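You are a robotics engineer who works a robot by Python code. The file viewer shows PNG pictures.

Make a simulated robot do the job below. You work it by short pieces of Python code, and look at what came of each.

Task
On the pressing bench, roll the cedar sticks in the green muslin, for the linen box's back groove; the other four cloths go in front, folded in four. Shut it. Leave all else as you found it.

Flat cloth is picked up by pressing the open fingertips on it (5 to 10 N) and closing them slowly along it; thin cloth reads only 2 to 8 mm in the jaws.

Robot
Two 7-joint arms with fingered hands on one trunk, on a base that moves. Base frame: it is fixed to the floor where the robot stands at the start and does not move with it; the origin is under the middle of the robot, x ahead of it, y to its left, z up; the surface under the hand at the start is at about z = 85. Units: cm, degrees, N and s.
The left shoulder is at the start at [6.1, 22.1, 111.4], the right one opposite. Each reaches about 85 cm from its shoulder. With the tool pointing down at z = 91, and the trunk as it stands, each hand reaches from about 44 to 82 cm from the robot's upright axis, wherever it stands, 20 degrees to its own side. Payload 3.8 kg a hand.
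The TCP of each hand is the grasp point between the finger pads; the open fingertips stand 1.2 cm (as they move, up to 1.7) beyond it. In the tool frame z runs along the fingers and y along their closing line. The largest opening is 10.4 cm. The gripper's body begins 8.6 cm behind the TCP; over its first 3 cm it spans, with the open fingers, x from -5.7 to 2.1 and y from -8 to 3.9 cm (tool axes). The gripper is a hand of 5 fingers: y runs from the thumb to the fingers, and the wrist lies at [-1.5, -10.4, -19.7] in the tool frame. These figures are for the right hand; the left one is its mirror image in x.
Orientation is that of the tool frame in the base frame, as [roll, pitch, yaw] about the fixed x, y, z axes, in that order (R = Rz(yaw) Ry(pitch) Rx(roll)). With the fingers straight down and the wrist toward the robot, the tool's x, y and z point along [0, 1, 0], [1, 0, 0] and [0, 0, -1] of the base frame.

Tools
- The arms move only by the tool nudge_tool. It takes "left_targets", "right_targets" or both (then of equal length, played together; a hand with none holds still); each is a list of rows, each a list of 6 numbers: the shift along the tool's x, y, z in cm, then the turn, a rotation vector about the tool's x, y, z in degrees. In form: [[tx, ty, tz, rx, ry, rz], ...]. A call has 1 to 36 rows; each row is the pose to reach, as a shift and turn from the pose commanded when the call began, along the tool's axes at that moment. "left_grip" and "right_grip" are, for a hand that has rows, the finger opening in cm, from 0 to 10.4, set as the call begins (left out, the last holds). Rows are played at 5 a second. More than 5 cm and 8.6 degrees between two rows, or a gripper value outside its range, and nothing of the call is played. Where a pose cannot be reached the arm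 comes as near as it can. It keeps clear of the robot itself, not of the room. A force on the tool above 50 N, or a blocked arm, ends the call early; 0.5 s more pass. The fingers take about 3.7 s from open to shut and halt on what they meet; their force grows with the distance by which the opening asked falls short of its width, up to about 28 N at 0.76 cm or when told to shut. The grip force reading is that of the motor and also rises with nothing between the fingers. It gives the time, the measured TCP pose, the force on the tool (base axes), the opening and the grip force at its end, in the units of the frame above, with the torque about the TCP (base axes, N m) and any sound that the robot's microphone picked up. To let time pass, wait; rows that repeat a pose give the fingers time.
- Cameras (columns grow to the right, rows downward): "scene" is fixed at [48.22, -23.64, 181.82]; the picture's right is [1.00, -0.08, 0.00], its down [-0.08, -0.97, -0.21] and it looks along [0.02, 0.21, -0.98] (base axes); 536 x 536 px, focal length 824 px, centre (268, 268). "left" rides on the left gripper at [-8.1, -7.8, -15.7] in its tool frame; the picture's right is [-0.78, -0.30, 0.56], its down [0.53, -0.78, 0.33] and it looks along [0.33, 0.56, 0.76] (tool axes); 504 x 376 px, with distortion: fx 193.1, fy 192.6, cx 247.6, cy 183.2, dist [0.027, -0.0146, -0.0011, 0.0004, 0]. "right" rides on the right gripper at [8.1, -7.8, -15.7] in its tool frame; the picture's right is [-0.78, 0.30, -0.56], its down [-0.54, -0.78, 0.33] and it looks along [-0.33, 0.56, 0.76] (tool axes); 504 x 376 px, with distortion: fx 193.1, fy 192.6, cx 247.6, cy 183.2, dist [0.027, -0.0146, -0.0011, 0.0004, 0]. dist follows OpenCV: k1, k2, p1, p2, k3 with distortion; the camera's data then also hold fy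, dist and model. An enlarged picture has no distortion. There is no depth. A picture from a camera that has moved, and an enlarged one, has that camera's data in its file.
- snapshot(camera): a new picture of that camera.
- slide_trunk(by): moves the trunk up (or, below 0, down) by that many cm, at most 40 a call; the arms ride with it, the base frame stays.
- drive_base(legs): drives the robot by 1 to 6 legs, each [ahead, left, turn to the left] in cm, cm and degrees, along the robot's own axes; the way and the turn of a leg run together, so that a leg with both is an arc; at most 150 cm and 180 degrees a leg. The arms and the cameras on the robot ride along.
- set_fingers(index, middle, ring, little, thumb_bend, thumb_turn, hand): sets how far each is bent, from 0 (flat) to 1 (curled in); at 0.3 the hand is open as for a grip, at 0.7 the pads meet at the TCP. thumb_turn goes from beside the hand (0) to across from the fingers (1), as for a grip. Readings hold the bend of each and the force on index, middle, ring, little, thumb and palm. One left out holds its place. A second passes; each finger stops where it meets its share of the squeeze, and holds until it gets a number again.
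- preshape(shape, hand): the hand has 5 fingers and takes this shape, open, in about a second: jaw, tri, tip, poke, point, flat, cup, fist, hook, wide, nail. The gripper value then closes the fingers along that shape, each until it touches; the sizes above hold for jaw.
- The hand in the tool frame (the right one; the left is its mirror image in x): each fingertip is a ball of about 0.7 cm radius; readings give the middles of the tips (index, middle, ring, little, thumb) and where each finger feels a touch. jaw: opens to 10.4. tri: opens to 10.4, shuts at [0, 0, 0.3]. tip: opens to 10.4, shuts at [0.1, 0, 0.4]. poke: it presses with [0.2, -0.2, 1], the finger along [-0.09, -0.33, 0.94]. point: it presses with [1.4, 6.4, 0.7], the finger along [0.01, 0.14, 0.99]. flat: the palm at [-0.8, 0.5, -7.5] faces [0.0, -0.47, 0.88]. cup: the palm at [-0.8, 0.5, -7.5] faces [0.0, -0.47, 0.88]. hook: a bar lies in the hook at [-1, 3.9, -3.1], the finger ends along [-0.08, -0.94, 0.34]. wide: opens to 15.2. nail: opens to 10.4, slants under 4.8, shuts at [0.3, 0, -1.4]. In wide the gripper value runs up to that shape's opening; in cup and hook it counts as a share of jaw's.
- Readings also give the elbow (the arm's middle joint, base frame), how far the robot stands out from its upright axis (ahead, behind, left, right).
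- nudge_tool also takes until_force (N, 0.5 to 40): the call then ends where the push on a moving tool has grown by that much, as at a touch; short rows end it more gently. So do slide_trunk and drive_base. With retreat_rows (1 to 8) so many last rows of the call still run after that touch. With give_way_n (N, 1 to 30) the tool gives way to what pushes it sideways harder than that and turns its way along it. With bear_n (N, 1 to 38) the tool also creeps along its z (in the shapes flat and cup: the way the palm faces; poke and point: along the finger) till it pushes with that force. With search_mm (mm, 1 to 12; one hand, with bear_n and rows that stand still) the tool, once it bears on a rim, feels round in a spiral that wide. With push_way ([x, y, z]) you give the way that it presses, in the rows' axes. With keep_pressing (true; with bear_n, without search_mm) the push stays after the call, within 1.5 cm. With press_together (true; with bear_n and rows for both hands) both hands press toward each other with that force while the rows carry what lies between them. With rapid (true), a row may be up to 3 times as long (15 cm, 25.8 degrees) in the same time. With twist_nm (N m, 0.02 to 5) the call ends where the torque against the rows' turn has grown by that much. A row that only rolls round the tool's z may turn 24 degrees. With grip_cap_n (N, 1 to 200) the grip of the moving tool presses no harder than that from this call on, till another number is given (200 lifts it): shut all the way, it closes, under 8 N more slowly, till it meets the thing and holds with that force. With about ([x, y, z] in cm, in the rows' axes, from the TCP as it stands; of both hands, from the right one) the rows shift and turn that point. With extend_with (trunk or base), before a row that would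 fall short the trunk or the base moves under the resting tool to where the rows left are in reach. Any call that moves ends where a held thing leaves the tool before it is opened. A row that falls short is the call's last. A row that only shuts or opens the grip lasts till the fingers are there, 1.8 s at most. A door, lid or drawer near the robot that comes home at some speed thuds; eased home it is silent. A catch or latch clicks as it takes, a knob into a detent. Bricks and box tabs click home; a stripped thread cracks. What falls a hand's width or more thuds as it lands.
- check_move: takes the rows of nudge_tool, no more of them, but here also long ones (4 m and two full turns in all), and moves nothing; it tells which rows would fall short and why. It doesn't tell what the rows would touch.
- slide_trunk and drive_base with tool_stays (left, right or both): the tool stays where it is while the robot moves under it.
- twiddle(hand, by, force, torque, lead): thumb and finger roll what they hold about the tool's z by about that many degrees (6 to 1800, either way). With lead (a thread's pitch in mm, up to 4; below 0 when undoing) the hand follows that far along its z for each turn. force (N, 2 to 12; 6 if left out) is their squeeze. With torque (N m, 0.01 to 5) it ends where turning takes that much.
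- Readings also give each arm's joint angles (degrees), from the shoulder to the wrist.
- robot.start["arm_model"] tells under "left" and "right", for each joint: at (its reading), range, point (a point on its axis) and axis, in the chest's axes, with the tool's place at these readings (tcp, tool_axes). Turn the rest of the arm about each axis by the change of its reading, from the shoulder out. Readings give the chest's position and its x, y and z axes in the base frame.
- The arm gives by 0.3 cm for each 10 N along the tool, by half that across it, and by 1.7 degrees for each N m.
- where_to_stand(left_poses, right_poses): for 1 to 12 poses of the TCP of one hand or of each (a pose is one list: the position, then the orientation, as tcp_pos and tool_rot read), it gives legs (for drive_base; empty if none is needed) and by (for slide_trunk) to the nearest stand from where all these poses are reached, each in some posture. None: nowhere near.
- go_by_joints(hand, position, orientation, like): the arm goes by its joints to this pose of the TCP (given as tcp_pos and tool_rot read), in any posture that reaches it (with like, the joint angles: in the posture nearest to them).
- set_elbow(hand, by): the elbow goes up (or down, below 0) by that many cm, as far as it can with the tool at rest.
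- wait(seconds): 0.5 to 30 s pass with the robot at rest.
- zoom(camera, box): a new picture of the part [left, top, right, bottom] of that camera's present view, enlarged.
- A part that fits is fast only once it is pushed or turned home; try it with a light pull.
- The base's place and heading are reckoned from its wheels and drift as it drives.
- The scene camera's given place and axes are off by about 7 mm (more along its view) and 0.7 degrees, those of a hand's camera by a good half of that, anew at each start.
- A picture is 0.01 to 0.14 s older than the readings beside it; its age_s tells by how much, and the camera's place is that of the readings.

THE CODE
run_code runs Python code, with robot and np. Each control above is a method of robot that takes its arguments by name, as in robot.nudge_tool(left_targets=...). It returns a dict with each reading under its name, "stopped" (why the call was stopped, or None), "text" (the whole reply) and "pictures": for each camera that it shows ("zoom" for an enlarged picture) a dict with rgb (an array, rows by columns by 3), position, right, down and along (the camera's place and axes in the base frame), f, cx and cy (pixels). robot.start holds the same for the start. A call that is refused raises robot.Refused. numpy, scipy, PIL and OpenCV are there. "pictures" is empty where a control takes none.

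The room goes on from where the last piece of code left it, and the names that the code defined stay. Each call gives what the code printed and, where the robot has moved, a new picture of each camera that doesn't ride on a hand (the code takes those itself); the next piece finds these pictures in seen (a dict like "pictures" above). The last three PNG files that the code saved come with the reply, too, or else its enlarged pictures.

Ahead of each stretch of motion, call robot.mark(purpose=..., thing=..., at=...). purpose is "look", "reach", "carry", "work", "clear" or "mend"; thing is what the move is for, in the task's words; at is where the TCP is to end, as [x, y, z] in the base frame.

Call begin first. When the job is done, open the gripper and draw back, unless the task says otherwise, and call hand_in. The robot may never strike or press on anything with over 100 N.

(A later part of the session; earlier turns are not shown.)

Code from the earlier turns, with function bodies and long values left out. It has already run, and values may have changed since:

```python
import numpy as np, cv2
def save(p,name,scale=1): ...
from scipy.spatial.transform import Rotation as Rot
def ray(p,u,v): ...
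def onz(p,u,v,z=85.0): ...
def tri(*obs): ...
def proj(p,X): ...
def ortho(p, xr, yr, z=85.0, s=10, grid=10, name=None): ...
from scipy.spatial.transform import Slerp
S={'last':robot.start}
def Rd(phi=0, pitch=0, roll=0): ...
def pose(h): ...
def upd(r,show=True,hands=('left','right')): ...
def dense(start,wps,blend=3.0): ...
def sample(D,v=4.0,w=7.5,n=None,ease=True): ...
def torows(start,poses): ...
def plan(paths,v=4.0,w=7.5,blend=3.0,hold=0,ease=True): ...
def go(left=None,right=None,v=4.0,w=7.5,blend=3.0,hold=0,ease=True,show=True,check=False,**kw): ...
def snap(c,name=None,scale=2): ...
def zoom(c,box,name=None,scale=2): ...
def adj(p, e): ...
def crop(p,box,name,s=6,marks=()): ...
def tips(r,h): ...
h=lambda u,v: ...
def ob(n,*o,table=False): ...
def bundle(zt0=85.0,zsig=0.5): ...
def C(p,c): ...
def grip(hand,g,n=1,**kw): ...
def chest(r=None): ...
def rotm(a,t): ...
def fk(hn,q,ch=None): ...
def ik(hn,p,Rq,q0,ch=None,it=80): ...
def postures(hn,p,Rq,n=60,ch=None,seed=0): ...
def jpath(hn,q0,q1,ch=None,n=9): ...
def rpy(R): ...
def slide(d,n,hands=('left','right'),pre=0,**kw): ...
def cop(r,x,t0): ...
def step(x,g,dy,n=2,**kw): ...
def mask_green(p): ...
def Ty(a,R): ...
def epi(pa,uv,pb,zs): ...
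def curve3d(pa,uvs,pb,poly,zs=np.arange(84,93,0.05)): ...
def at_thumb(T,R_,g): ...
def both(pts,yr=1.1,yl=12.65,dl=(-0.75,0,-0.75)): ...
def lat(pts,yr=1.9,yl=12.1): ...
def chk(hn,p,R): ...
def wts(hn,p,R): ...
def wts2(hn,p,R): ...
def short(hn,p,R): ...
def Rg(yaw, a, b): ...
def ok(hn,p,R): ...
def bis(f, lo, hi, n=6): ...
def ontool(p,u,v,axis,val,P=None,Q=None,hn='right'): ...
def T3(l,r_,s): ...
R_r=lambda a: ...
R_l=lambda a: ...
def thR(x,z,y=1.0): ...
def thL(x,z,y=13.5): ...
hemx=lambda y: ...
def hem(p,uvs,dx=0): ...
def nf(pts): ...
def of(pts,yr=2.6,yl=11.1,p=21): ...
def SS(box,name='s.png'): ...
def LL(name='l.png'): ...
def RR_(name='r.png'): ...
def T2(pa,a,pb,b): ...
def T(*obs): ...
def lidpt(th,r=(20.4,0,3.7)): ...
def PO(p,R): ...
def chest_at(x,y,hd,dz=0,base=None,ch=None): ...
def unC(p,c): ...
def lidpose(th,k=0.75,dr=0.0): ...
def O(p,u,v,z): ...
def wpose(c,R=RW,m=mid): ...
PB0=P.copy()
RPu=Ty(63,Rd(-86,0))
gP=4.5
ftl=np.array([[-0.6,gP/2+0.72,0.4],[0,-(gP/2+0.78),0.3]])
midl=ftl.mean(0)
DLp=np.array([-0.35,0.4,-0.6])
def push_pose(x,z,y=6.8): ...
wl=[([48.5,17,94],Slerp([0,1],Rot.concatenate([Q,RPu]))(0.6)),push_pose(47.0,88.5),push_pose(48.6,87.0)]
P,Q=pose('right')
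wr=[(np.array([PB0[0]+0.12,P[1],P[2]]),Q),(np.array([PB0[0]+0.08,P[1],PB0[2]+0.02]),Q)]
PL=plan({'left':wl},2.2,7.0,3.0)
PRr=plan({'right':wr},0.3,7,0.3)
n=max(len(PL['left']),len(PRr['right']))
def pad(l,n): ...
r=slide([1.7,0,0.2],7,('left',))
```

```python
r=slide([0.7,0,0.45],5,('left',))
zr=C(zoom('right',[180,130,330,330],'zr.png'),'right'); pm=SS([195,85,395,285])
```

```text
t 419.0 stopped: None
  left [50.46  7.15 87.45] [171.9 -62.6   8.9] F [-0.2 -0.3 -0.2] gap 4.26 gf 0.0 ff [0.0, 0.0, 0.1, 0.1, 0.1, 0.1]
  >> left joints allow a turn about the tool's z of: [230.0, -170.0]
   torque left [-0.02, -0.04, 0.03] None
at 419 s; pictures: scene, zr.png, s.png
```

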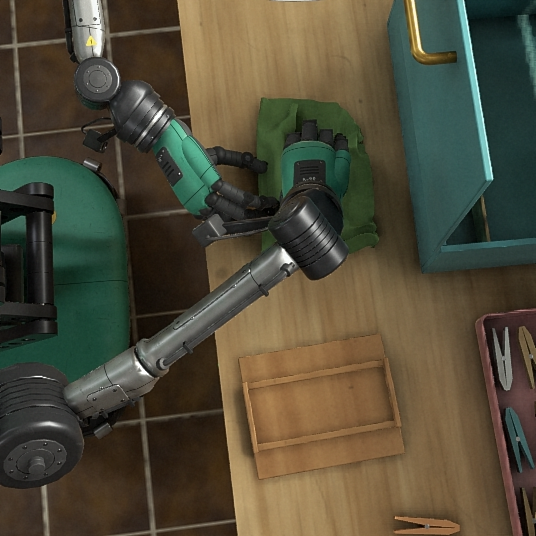

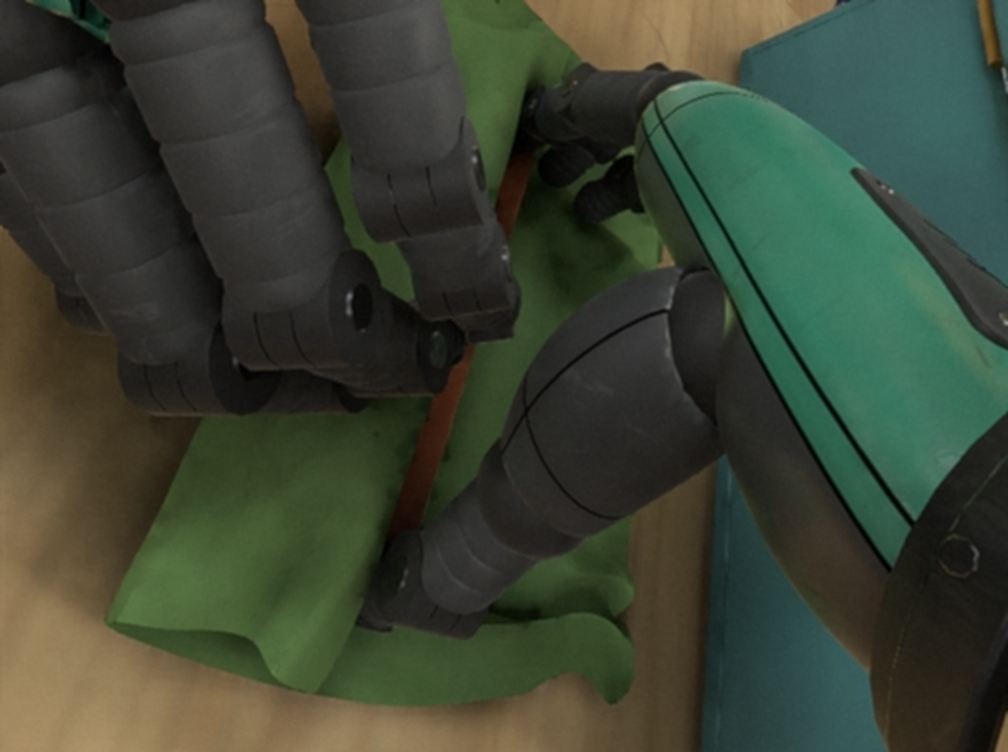

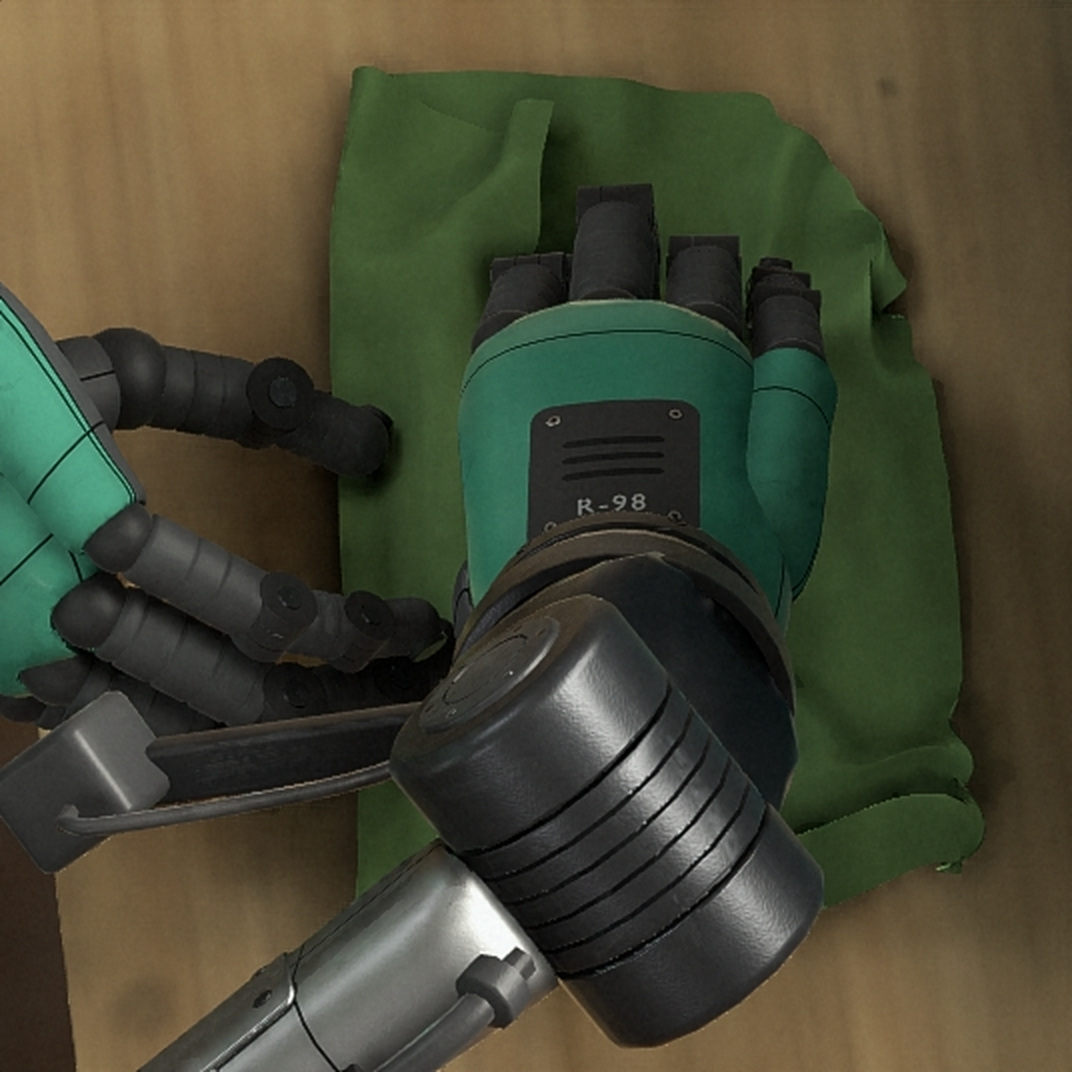

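```python
robot.mark(purpose='carry',thing='outer cedar stick: onto its neighbour, two by two',at=[55.05,7.1,87.4])
P,Q=pose('right'); Pl,Ql=pose('left')
ml=Pl+Ql.apply(midl); Ql2=Ty(9,Ql)
wl=[(ml+[-0.15,0,0]-Ql2.apply(midl),Ql2)]
wr=[(np.array([P[0]+0.05,P[1],PB0[2]+0.8]),Q),(np.array([P[0],P[1],PB0[2]+1.5]),Q),(np.array([PB0[0]-1.2,P[1],PB0[2]+1.5]),Q)]
r=go(left=wl,right=wr,check=True)
r=go(left=wl,right=wr,v=0.35,blend=0.4)
print(r['right_touch'])
zr=C(zoom('right',[180,130,330,330],'zr.png'),'right'); pm=SS([195,85,395,285])
```

```text
3 rows: every row is in reach
left fingertips at the last pose, as now bent (base frame): [[50.5, 4.2, 87.0], [51.0, 4.4, 88.6], [51.2, 4.4, 90.3], [50.5, 4.3, 92.1], [50.5, 10.2, 87.2]]
right fingertips at the last pose, as now bent (base frame): [[55.0, 14.0, 87.8], [56.7, 13.7, 87.9], [58.2, 13.2, 88.1], [59.5, 12.9, 90.3], [54.7, 0.7, 87.6]]
t 421.3 stopped: None
  left [50.2   7.24 87.43] [167.7 -71.3  13.1] F [ 0.3 -0.4  0.6] gap 4.26 gf 0.0 ff [0.0, 0.0, 0.0, 0.1, 0.0, 0.1]
  right [55.19  7.08 87.5 ] [179.6   8.  176.2] F [0.6 0.3 2. ] gap 11.48 gf 4.5 ff [0.1, 0.0, 0.0, 0.0, 0.1, 0.1]
  >> left joints allow a turn about the tool's z of: [200.0, -180.0]
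  >> right joints allow a turn about the tool's z of: [140.0, -130.0]
Traceback (most recent call last):
  File "code209", line 8, in <module>
    print(r['right_touch'])
          ~^^^^^^^^^^^^^^^
KeyError: 'right_touch'
at 421 s; pictures: scene
```

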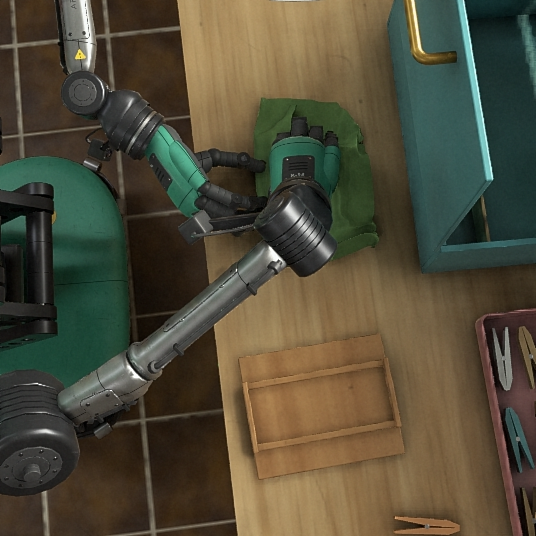

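```python
print(np.array(r['right_fingertips'])); print(tips(r,'right'))
zr=C(zoom('right',[180,130,330,330],'zr.png'),'right'); pm=SS([195,85,395,285]); zl=C(zoom('left',[200,150,340,340],'zl.png'),'left')
```

```text
[[ 0.66  6.29  0.08]
 [-1.02  6.53  0.01]
 [-2.76  6.26 -0.07]
 [-4.32  5.95 -2.06]
 [-0.2  -5.93  0.08]]
[[54.96 13.4  87.37]
 [56.63 13.53 87.68]
 [58.32 13.15 88.  ]
 [59.56 12.74 90.18]
 [55.01  1.15 87.41]]
at 422 s; pictures: zr.png, s.png, zl.png
```

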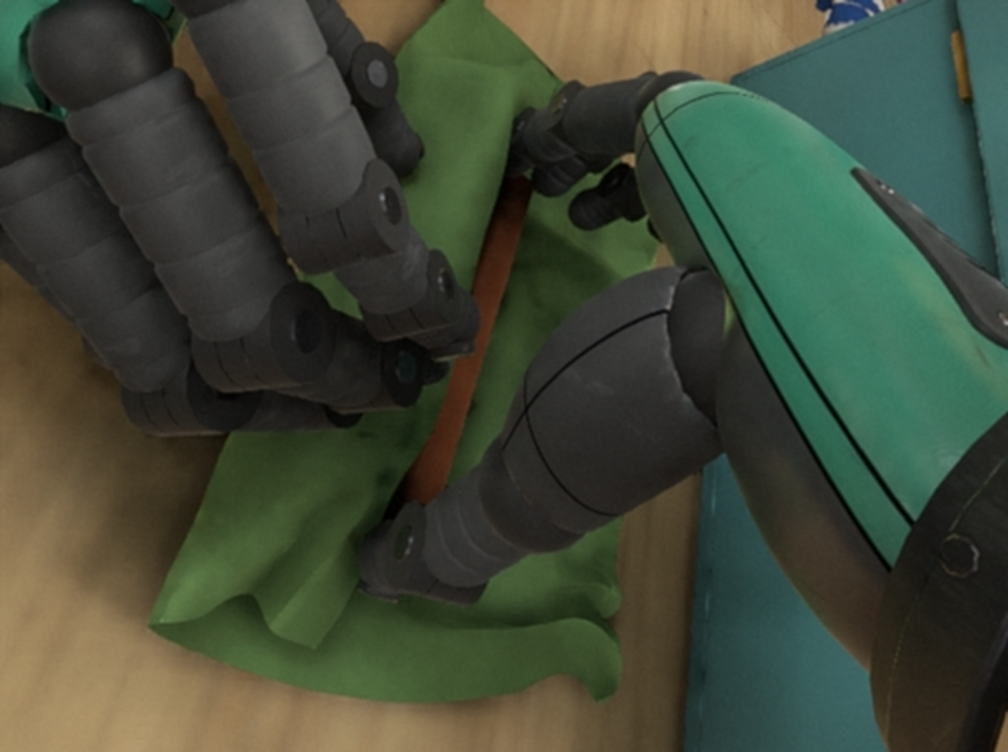

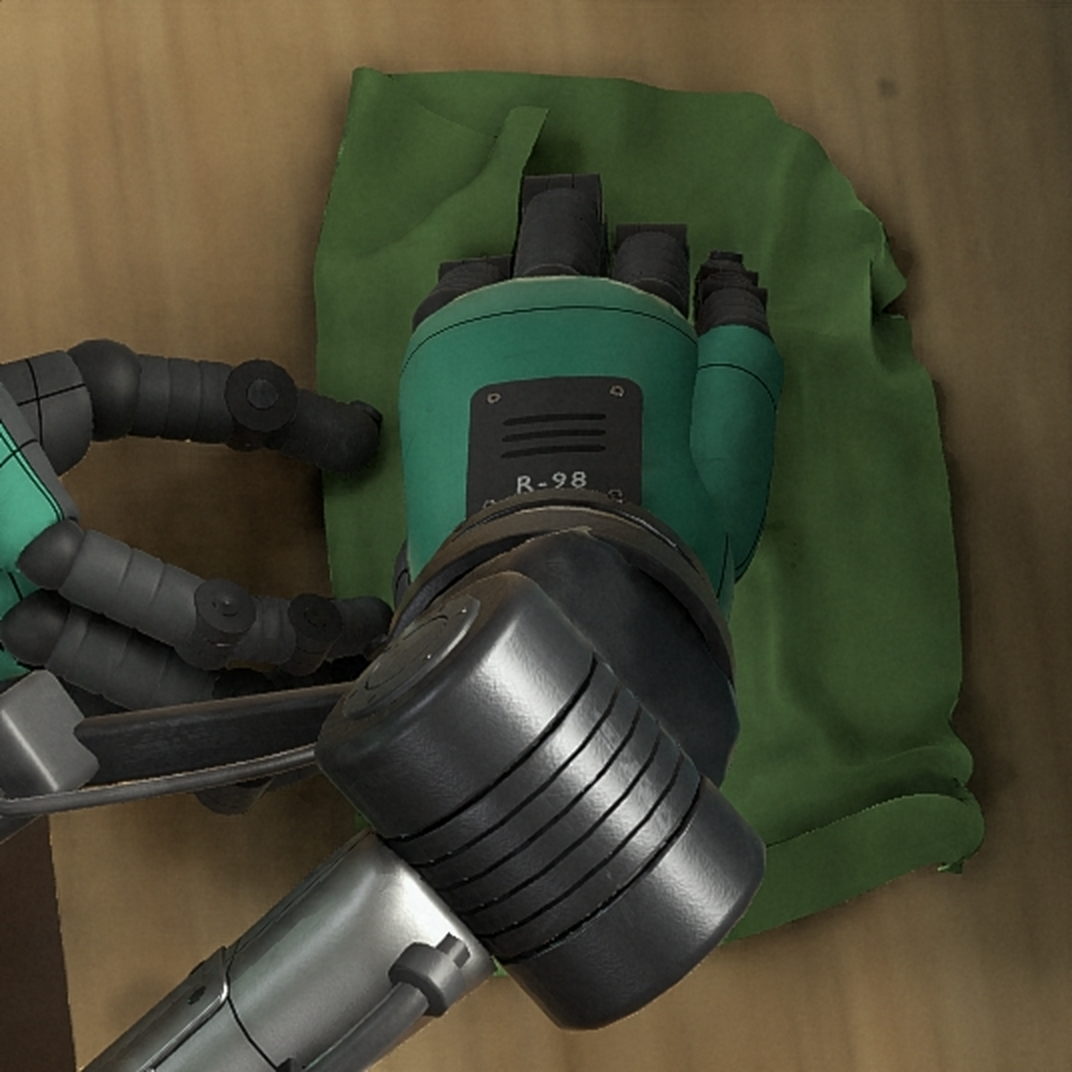

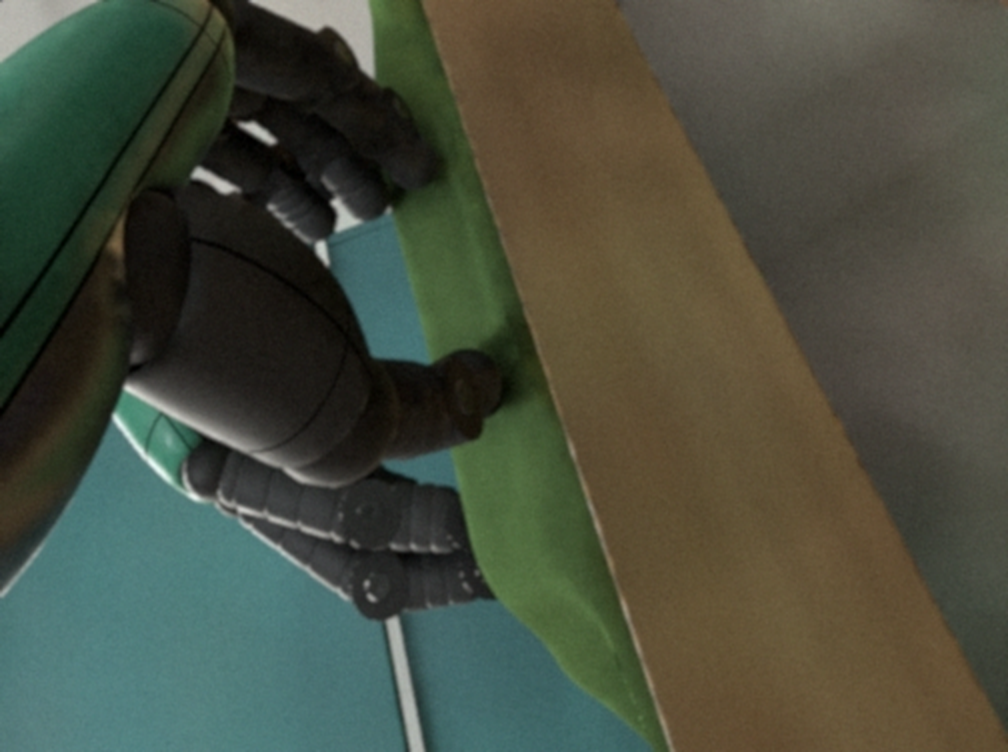

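```python
robot.mark(purpose='clear',thing='cedar sticks',at=[62.5,7.5,92])
P,Q=pose('right')
r=go(right=[(P+[0.6,0,1.5],Q),(P+[3,0,5],Q),([62.0,6.5,94],Ty(0,Rd(84,0)))],v=1.2,right_grip=12.2)
r=upd(robot.preshape(shape='jaw',hand='right'),True,('right',))
zr=C(zoom('right',[60,100,330,340],'zr.png'),'right'); pm=SS([215,85,415,285])
```

```text
t 424.2 stopped: None
  right [61.96  6.48 94.  ] [179.7  -0.3 174.1] F [0.  0.3 0.2] gap 12.15 gf 0.0 ff [0.0, 0.0, 0.1, 0.0, 0.1, 0.0]
  >> right joints allow a turn about the tool's z of: [180.0, -20.0]
t 425.1 stopped: None
  right [61.97  6.48 93.99] [179.8  -0.2 174.1] F [0.1 0.4 0.2] gap 9.55 gf 0.0 ff [0.1, 0.0, 0.1, 0.1, 0.0, 0.1]
at 426 s; pictures: scene, zr.png, s.png
```

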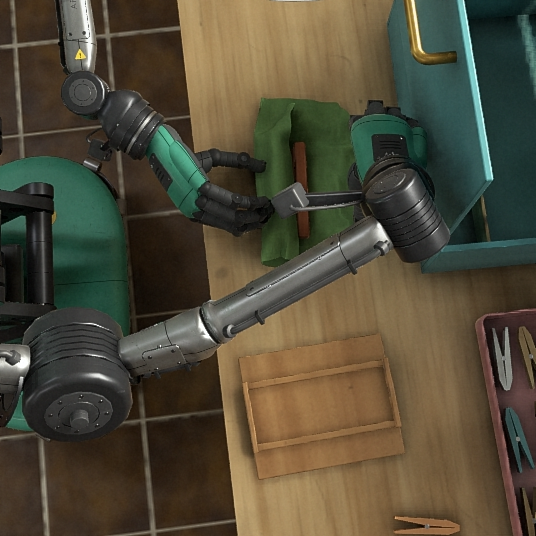

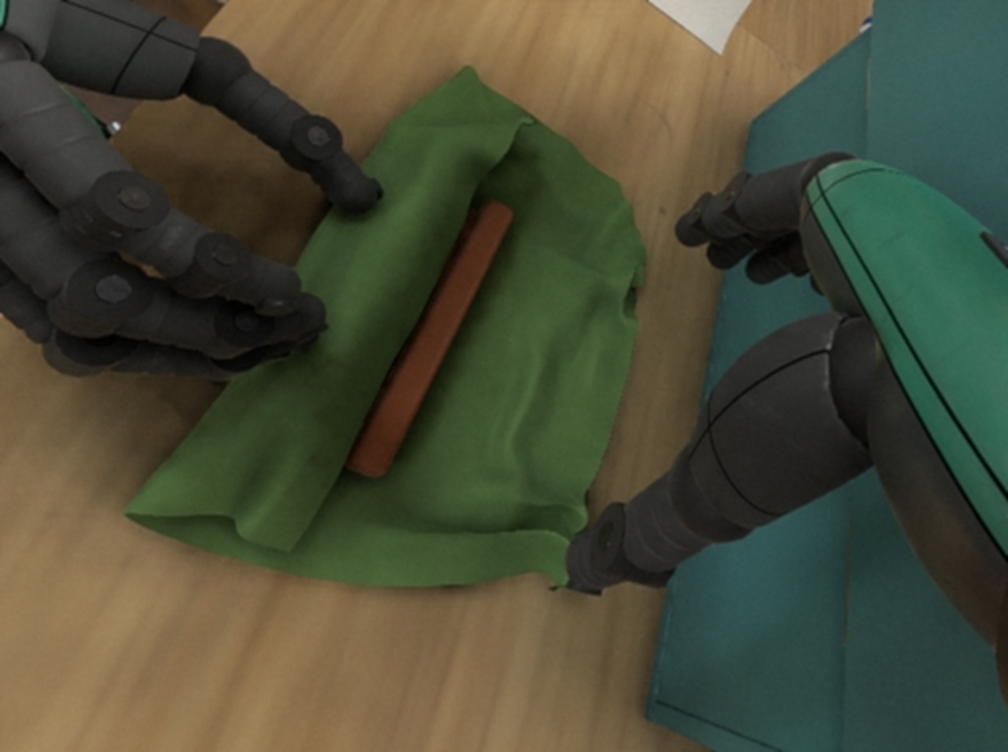

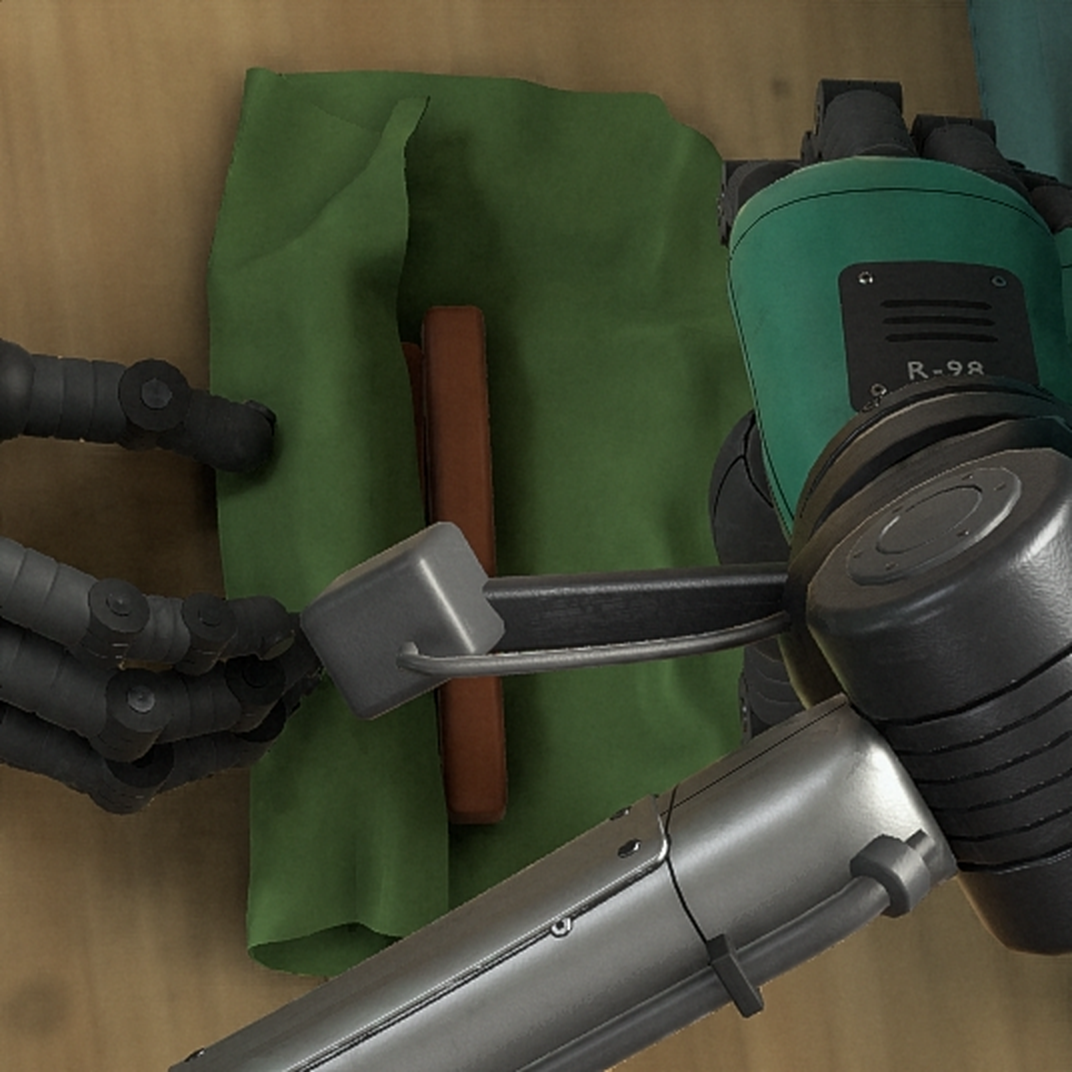

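```python
print('fold',O(pm,212,300,86.3),O(pm,222,560,86.3),O(pm,250,800,86.3),'thumb',O(pm,243,440,87.7),tips(S['last'],'left')[4])
print('B',O(pm,453,307,86.6),O(pm,477,812,86.6),'hem',O(pm,402,345,86.9),O(pm,447,810,86.9))
RPu=Ty(60,Rd(-88,0)); gP=8.0
ftl=np.array([[-0.6,gP/2+0.72,0.35],[0,-(gP/2+0.78),0.25]]); midl=ftl.mean(0)
DLp=np.array([-0.4,0.5,-0.55])
robot.mark(purpose='work',thing='green muslin: snug the inner turn',at=[50.3,8,86.4])
wl=[push_pose(49.2,87.3,7.5),push_pose(49.2,86.45,7.5)]
r=go(left=wl,v=0.8,w=4,left_grip=gP,hold=3)
print(tips(r,'left'))
zr=C(zoom('right',[60,100,330,340],'zr.png'),'right'); pm=SS([215,85,415,285])
```

```text
fold [50.84 13.99 86.3 ] [50.6   7.77 86.3 ] [50.79  2.14 86.3 ] thumb [51.24 10.07 87.7 ] [50.46 10.18 87.16]
B [56.3 13.3 86.6] [55.78  1.4  86.6 ] hem [55.04 12.36 86.9 ] [55.1   1.42 86.9 ]
t 428.3 stopped: None
  left [48.74  7.94 86.28] [176.6 -60.3   4. ] F [ 0.1 -0.7  0.2] gap 8.2 gf 0.0 ff [0.1, 0.0, 0.0, 0.0, 0.0, 0.0]
  >> left joints allow a turn about the tool's z of: [230.0, -180.0]
[[48.9   3.34 85.69]
 [49.79  3.25 87.17]
 [50.23  3.37 88.79]
 [49.74  3.29 90.81]
 [48.9  12.9  85.95]]
at 429 s; pictures: scene, zr.png, s.png
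```

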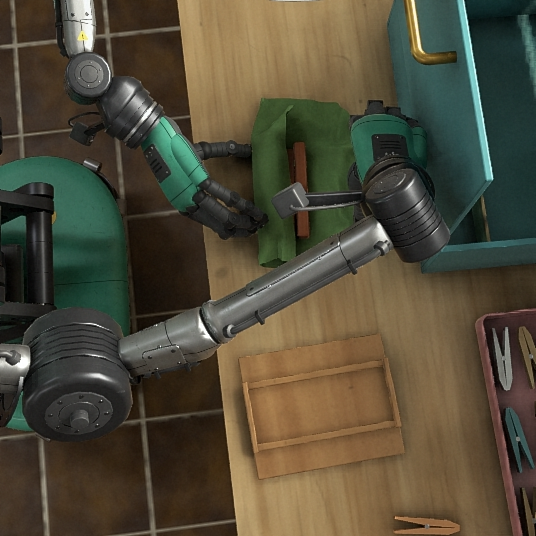

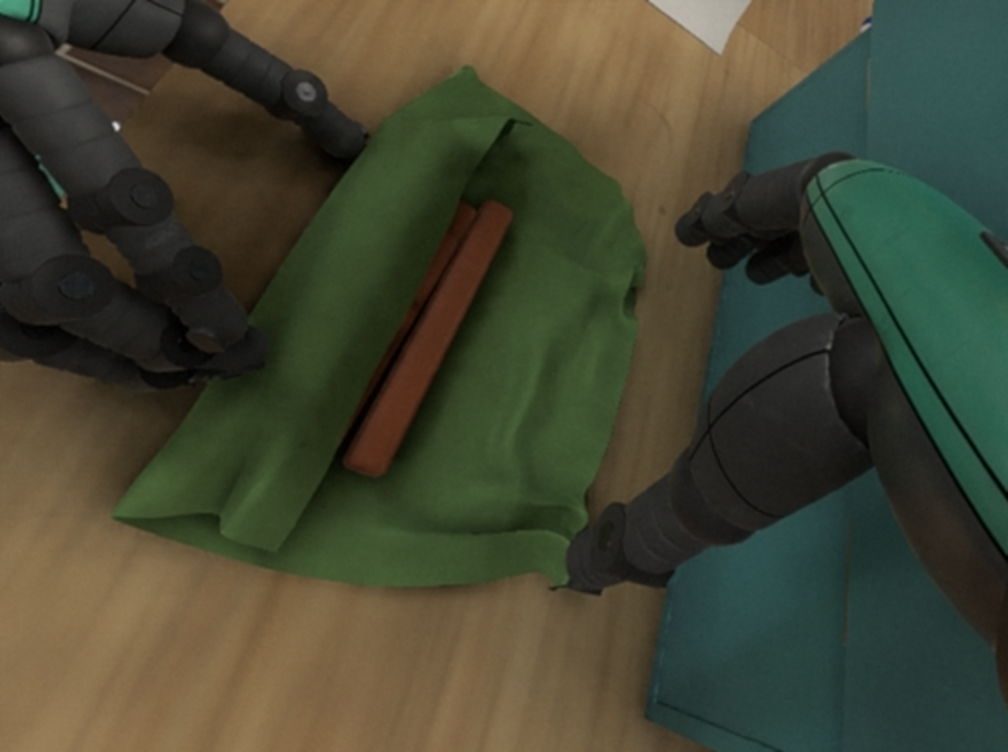

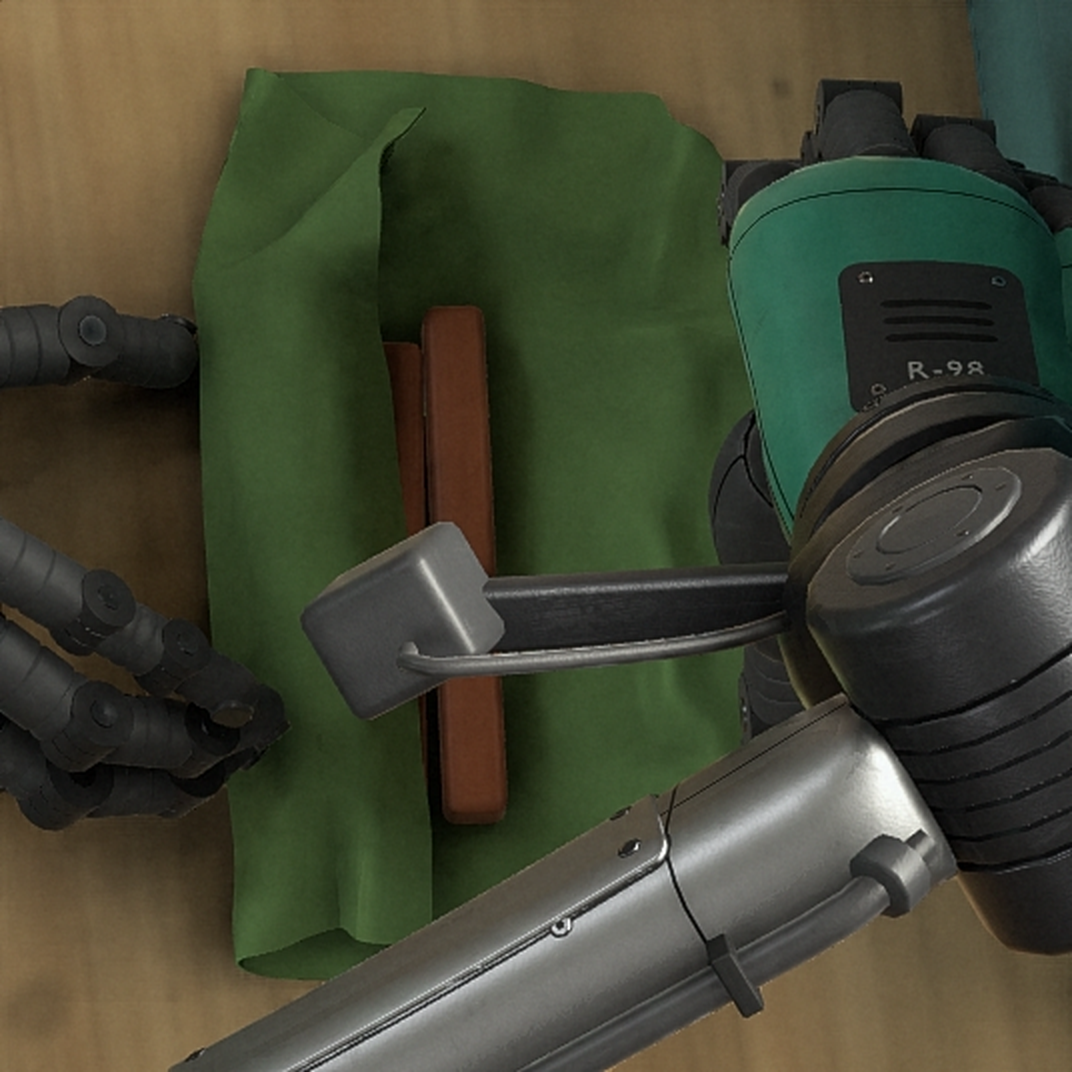

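```python
RPu=Ty(73,Rd(-90,0))
DLp=np.array([-0.65,0.5,-0.55])
wl=[push_pose(50.3,86.5,7.5),push_pose(50.9,86.6,7.5),push_pose(51.25,86.85,7.5)]
go(left=wl,check=True)
r=go(left=wl,v=0.3,w=3,blend=0.3)
print(tips(r,'left'))
zr=C(zoom('right',[60,100,330,340],'zr.png'),'right'); pm=SS([215,85,415,285])
```

```text
4 rows: every row is in reach
left fingertips at the last pose, as now bent (base frame): [[50.6, 3.4, 86.0], [51.1, 3.3, 87.7], [51.2, 3.3, 89.4], [50.3, 3.2, 91.2], [50.7, 12.9, 86.6]]
t 433.8 stopped: None
  left [50.34  8.01 86.69] [179.7 -72.9   0.2] F [ 0.  -0.3  0.2] gap 6.89 gf 0.7 ff [0.1, 0.0, 0.0, 0.0, 0.1, 0.1]
  >> left joints allow a turn about the tool's z of: [190.0, -180.0]
[[50.52  3.91 85.98]
 [51.01  3.99 87.61]
 [51.16  4.39 89.35]
 [50.49  4.21 91.23]
 [50.62 12.11 86.59]]
at 435 s; pictures: scene, zr.png, s.png
```

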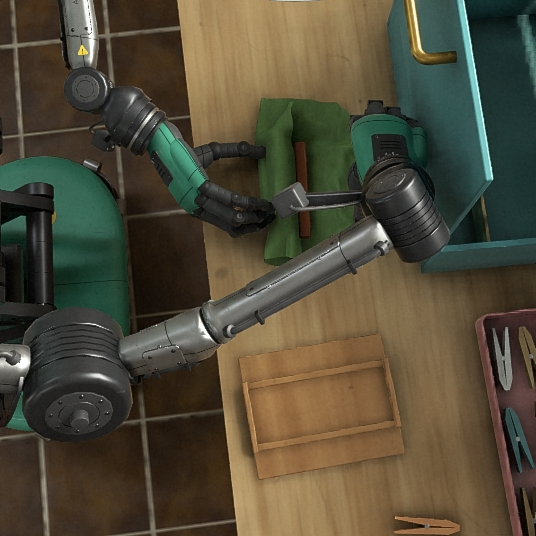

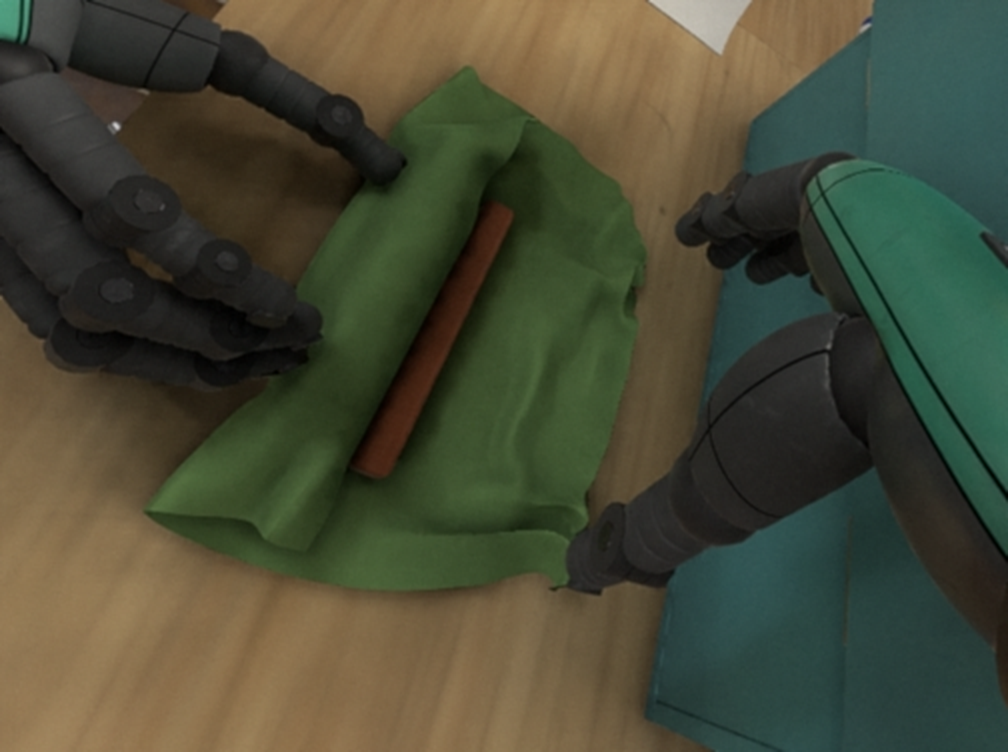

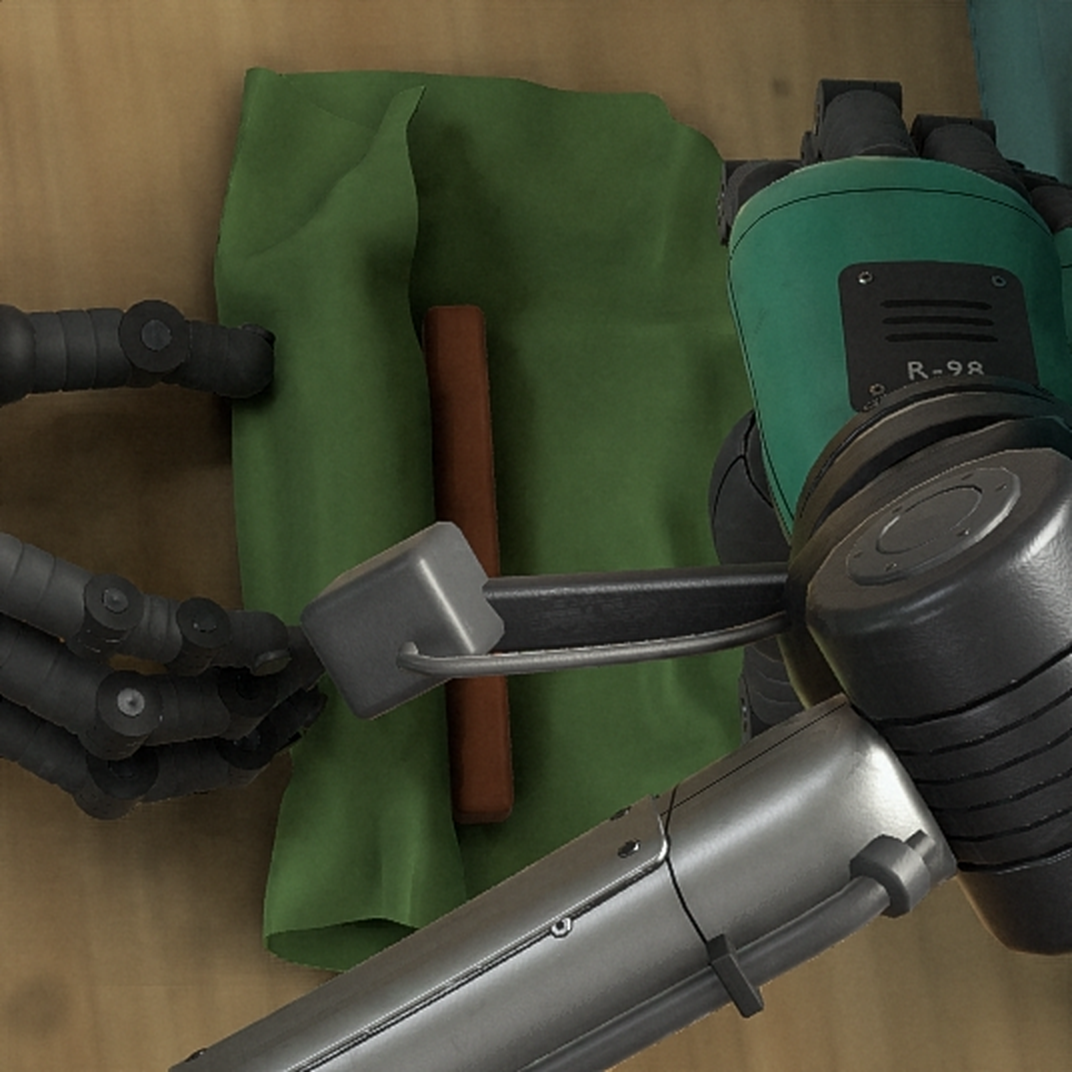

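```python
def level_R(R,g,hn,ang=None):
    # turn R so that thumb and index tips are level, and (if ang) their line points along ang
    sx=1 if hn=='right' else -1
    d=R.apply(np.array([0.6*sx,g/2+0.72,0.4])-np.array([0,-(g/2+0.78),0.3])); d/=np.linalg.norm(d)
    a=np.arctan2(d[1],d[0]) if ang is None else np.radians(ang); t=np.array([np.cos(a),np.sin(a),0])
    ax=np.cross(d,t); s=np.linalg.norm(ax)
    return Rot.from_rotvec(ax/s*np.arcsin(s))*R if s>1e-9 else R
def tipmid(g,hn): return np.array([0.3*(1 if hn=='right' else -1),-0.03,0.35])
RF=level_R(Ty(20,Rd(84,0)),3.3,'right',90)
c=np.array([63.85,7.6,86.05])
robot.mark(purpose='reach',thing="green muslin's far hem",at=[float(x) for x in c+[0,0,0.4]])
wr=[(c+[-0.5,0,4]-RF.apply(tipmid(3.3,'right')),RF),(c+[0,0,0.7]-RF.apply(tipmid(3.3,'right')),RF)]
go(right=wr,check=True)
r=go(right=wr,v=1.0,w=4,right_grip=3.3,grip_cap_n=200,hold=3)
print(tips(r,'right'))
zr=C(zoom('right',[150,130,330,330],'zr.png'),'right'); pm=SS([215,85,415,285])
```

```text
5 rows: every row is in reach
right fingertips at the last pose, as now bent (base frame): [[64.3, 13.4, 87.1], [65.9, 13.3, 87.5], [67.3, 13.2, 88.5], [68.0, 12.7, 90.9], [63.5, 1.7, 86.6]]
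t 438.1 stopped: None
  right [64.08  7.55 87.2 ] [176.3  19.9 172.3] F [0.1 0.5 0.3] gap 3.19 gf 0.0 ff [0.0, 0.0, 0.0, 0.0, 0.0, 0.0]
  >> right joints allow a turn about the tool's z of: [100.0, -60.0]
[[63.85  9.92 86.8 ]
 [65.51  9.67 87.36]
 [66.97  9.68 88.34]
 [67.95  9.56 89.94]
 [63.87  5.17 86.76]]
at 438 s; pictures: scene, zr.png, s.png
```

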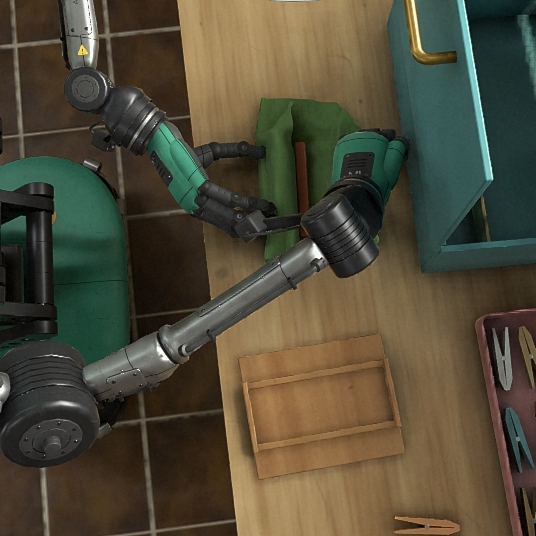

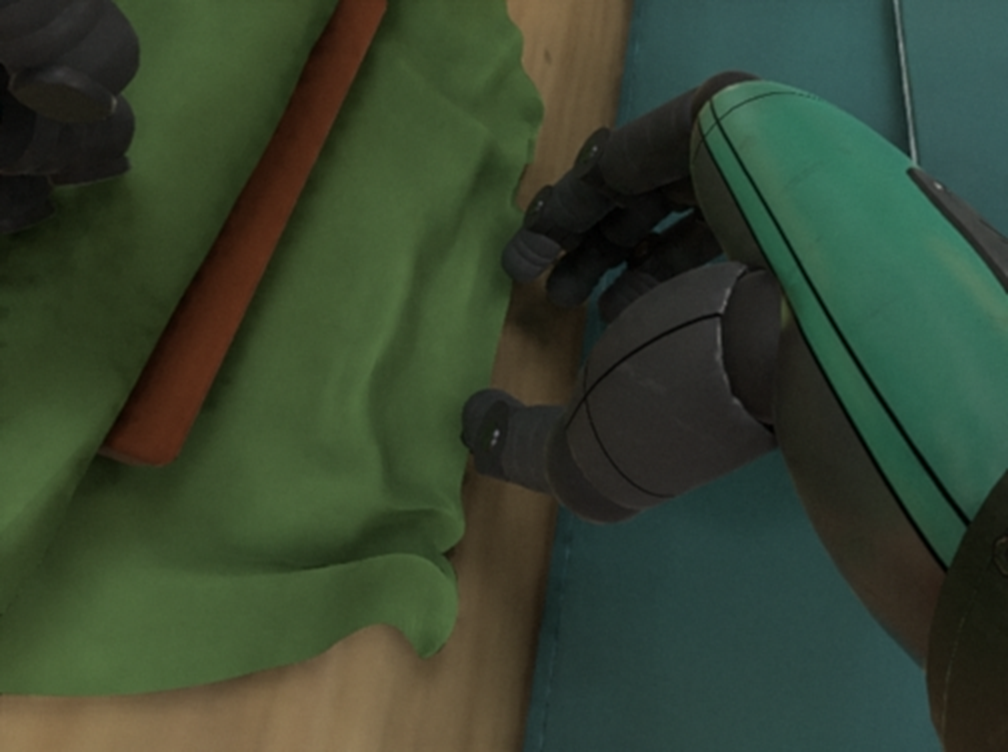

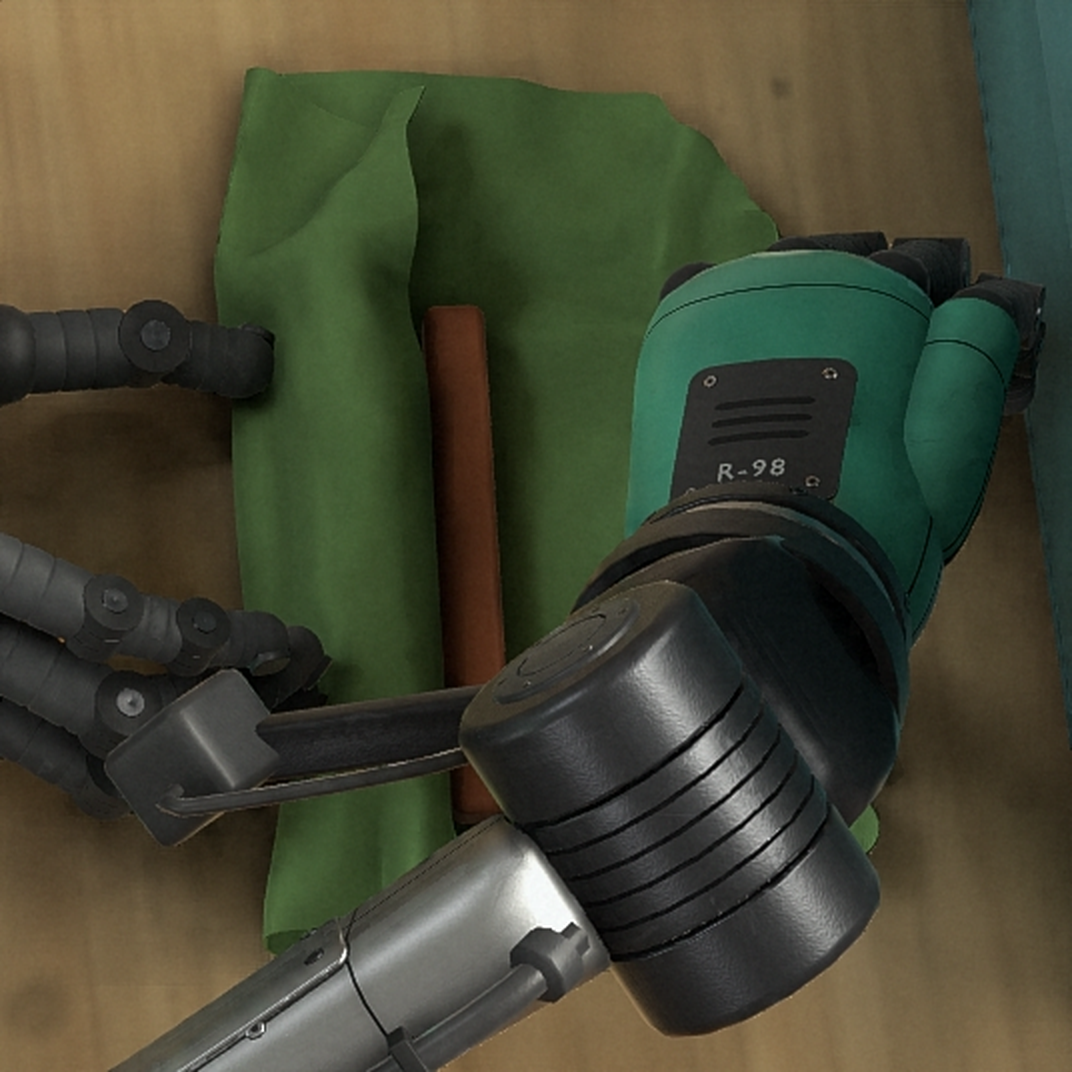

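```python
for uv in ((520,210),(508,300),(495,370),(466,480)): print(O(zr,*uv,85.4),O(zr,*uv,85.7))
print(tips(S['last'],'right')[[0,4]])
PATH=[(63.3,87.2,22),(61.8,88.9,26),(59.5,90.4,30),(56.8,91.1,32),(54.9,90.7,33),(53.9,90.0,33)]
def fl(x,z,a,y=7.6): 
    R=Ty(a-20,RF); return (np.array([x,y,z])-R.apply(tipmid(0,'right')),R)
r=go(right=[fl(*p) for p in PATH]+[fl(52.2,92.8,33)],check=True,v=1)
```

```text
[65.01 12.42 85.4 ] [64.68 12.16 85.7 ]
[65.4   9.42 85.4 ] [65.07  9.22 85.7 ]
[65.52  7.24 85.4 ] [65.18  7.1  85.7 ]
[65.35  4.12 85.4 ] [65.02  4.05 85.7 ]
[[63.85  9.92 86.8 ]
 [63.87  5.17 86.76]]
16 rows: every row is in reach
right fingertips at the last pose, as now bent (base frame): [[52.2, 10.0, 92.8], [53.6, 9.8, 93.7], [54.8, 9.8, 95.0], [55.4, 9.6, 96.8], [52.2, 5.3, 92.8]]
at 438 s; pictures: scene
```

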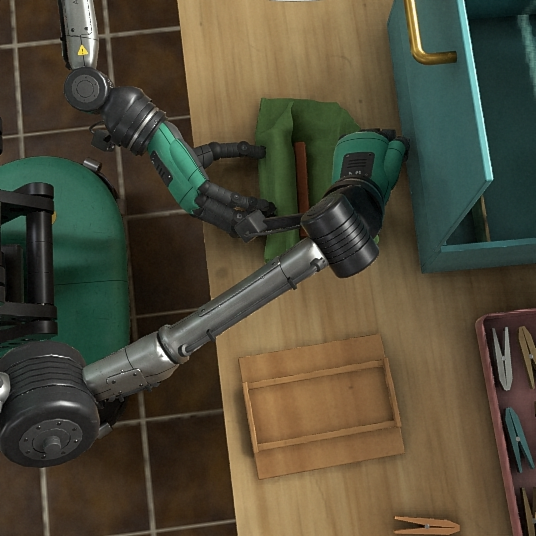

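```python
robot.mark(purpose='work',thing="green muslin's far hem: pinch",at=[64.1,7.6,86.4])
def down(h): return list(map(float,pose(h)[1].inv().apply([0,0,-1])))
slide([0.1,0,-0.5],2,('right',))
r=slide([0,0,0],4,('right',),bear_n=6.5,push_way=down('right'))
print(tips(r,'right')[[0,4]])
r=slide([0,0,0],10,('right',),bear_n=6.5,push_way=down('right'),right_grip=0,grip_cap_n=7)
r=grip('right',0,1,grip_cap_n=11)
zr=C(zoom('right',[150,130,330,330],'zr.png'),'right')
```

```text
t 438.8 stopped: None
  right [64.18  7.6  86.67] [176.3  19.9 172.3] F [0.  0.  0.9] gap 3.19 gf 0.0 ff [0.0, 0.0, 0.1, 0.1, 0.5, 0.1]
  >> right joints allow a turn about the tool's z of: [90.0, -60.0]
   torque right [-0.05, 0.01, 0.03] [None, None, None, None, [0.24, -2.81, 1.15]]
t 440.1 stopped: None
  right [64.16  7.6  86.65] [176.4  20.  172.3] F [-1.3  0.   7.5] gap 3.33 gf 0.0 ff [0.1, 0.0, 0.0, 0.1, 7.1, 0.0]
  >> right joints allow a turn about the tool's z of: [90.0, -60.0]
   torque right [-0.25, 0.03, -0.02] [None, None, None, None, [0.29, -2.85, 1.18]]
[[63.93  9.97 86.24]
 [64.04  5.15 86.28]]
t 444.0 stopped: None
  right [64.16  7.72 86.71] [175.9  20.  172.2] F [-0.2  1.6  6.6] gap 0.0 gf 7.1 ff [6.1, 0.0, 0.1, 0.0, 0.0, 0.0]
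  >> right joints allow a turn about the tool's z of: [90.0, -60.0]
   torque right [-0.01, 0.03, 0.0] [[0.99, 0.79, 1.16], None, None, None, None]
t 444.5 stopped: None
  right [64.25  7.73 86.75] [175.9  20.1 172.1] F [1.9 2.3 7.2] gap 0.0 gf 10.6 ff [6.7, 0.1, 0.0, 0.0, 0.0, 0.0]
  >> right joints allow a turn about the tool's z of: [90.0, -60.0]
at 445 s; pictures: scene, zr.png
```

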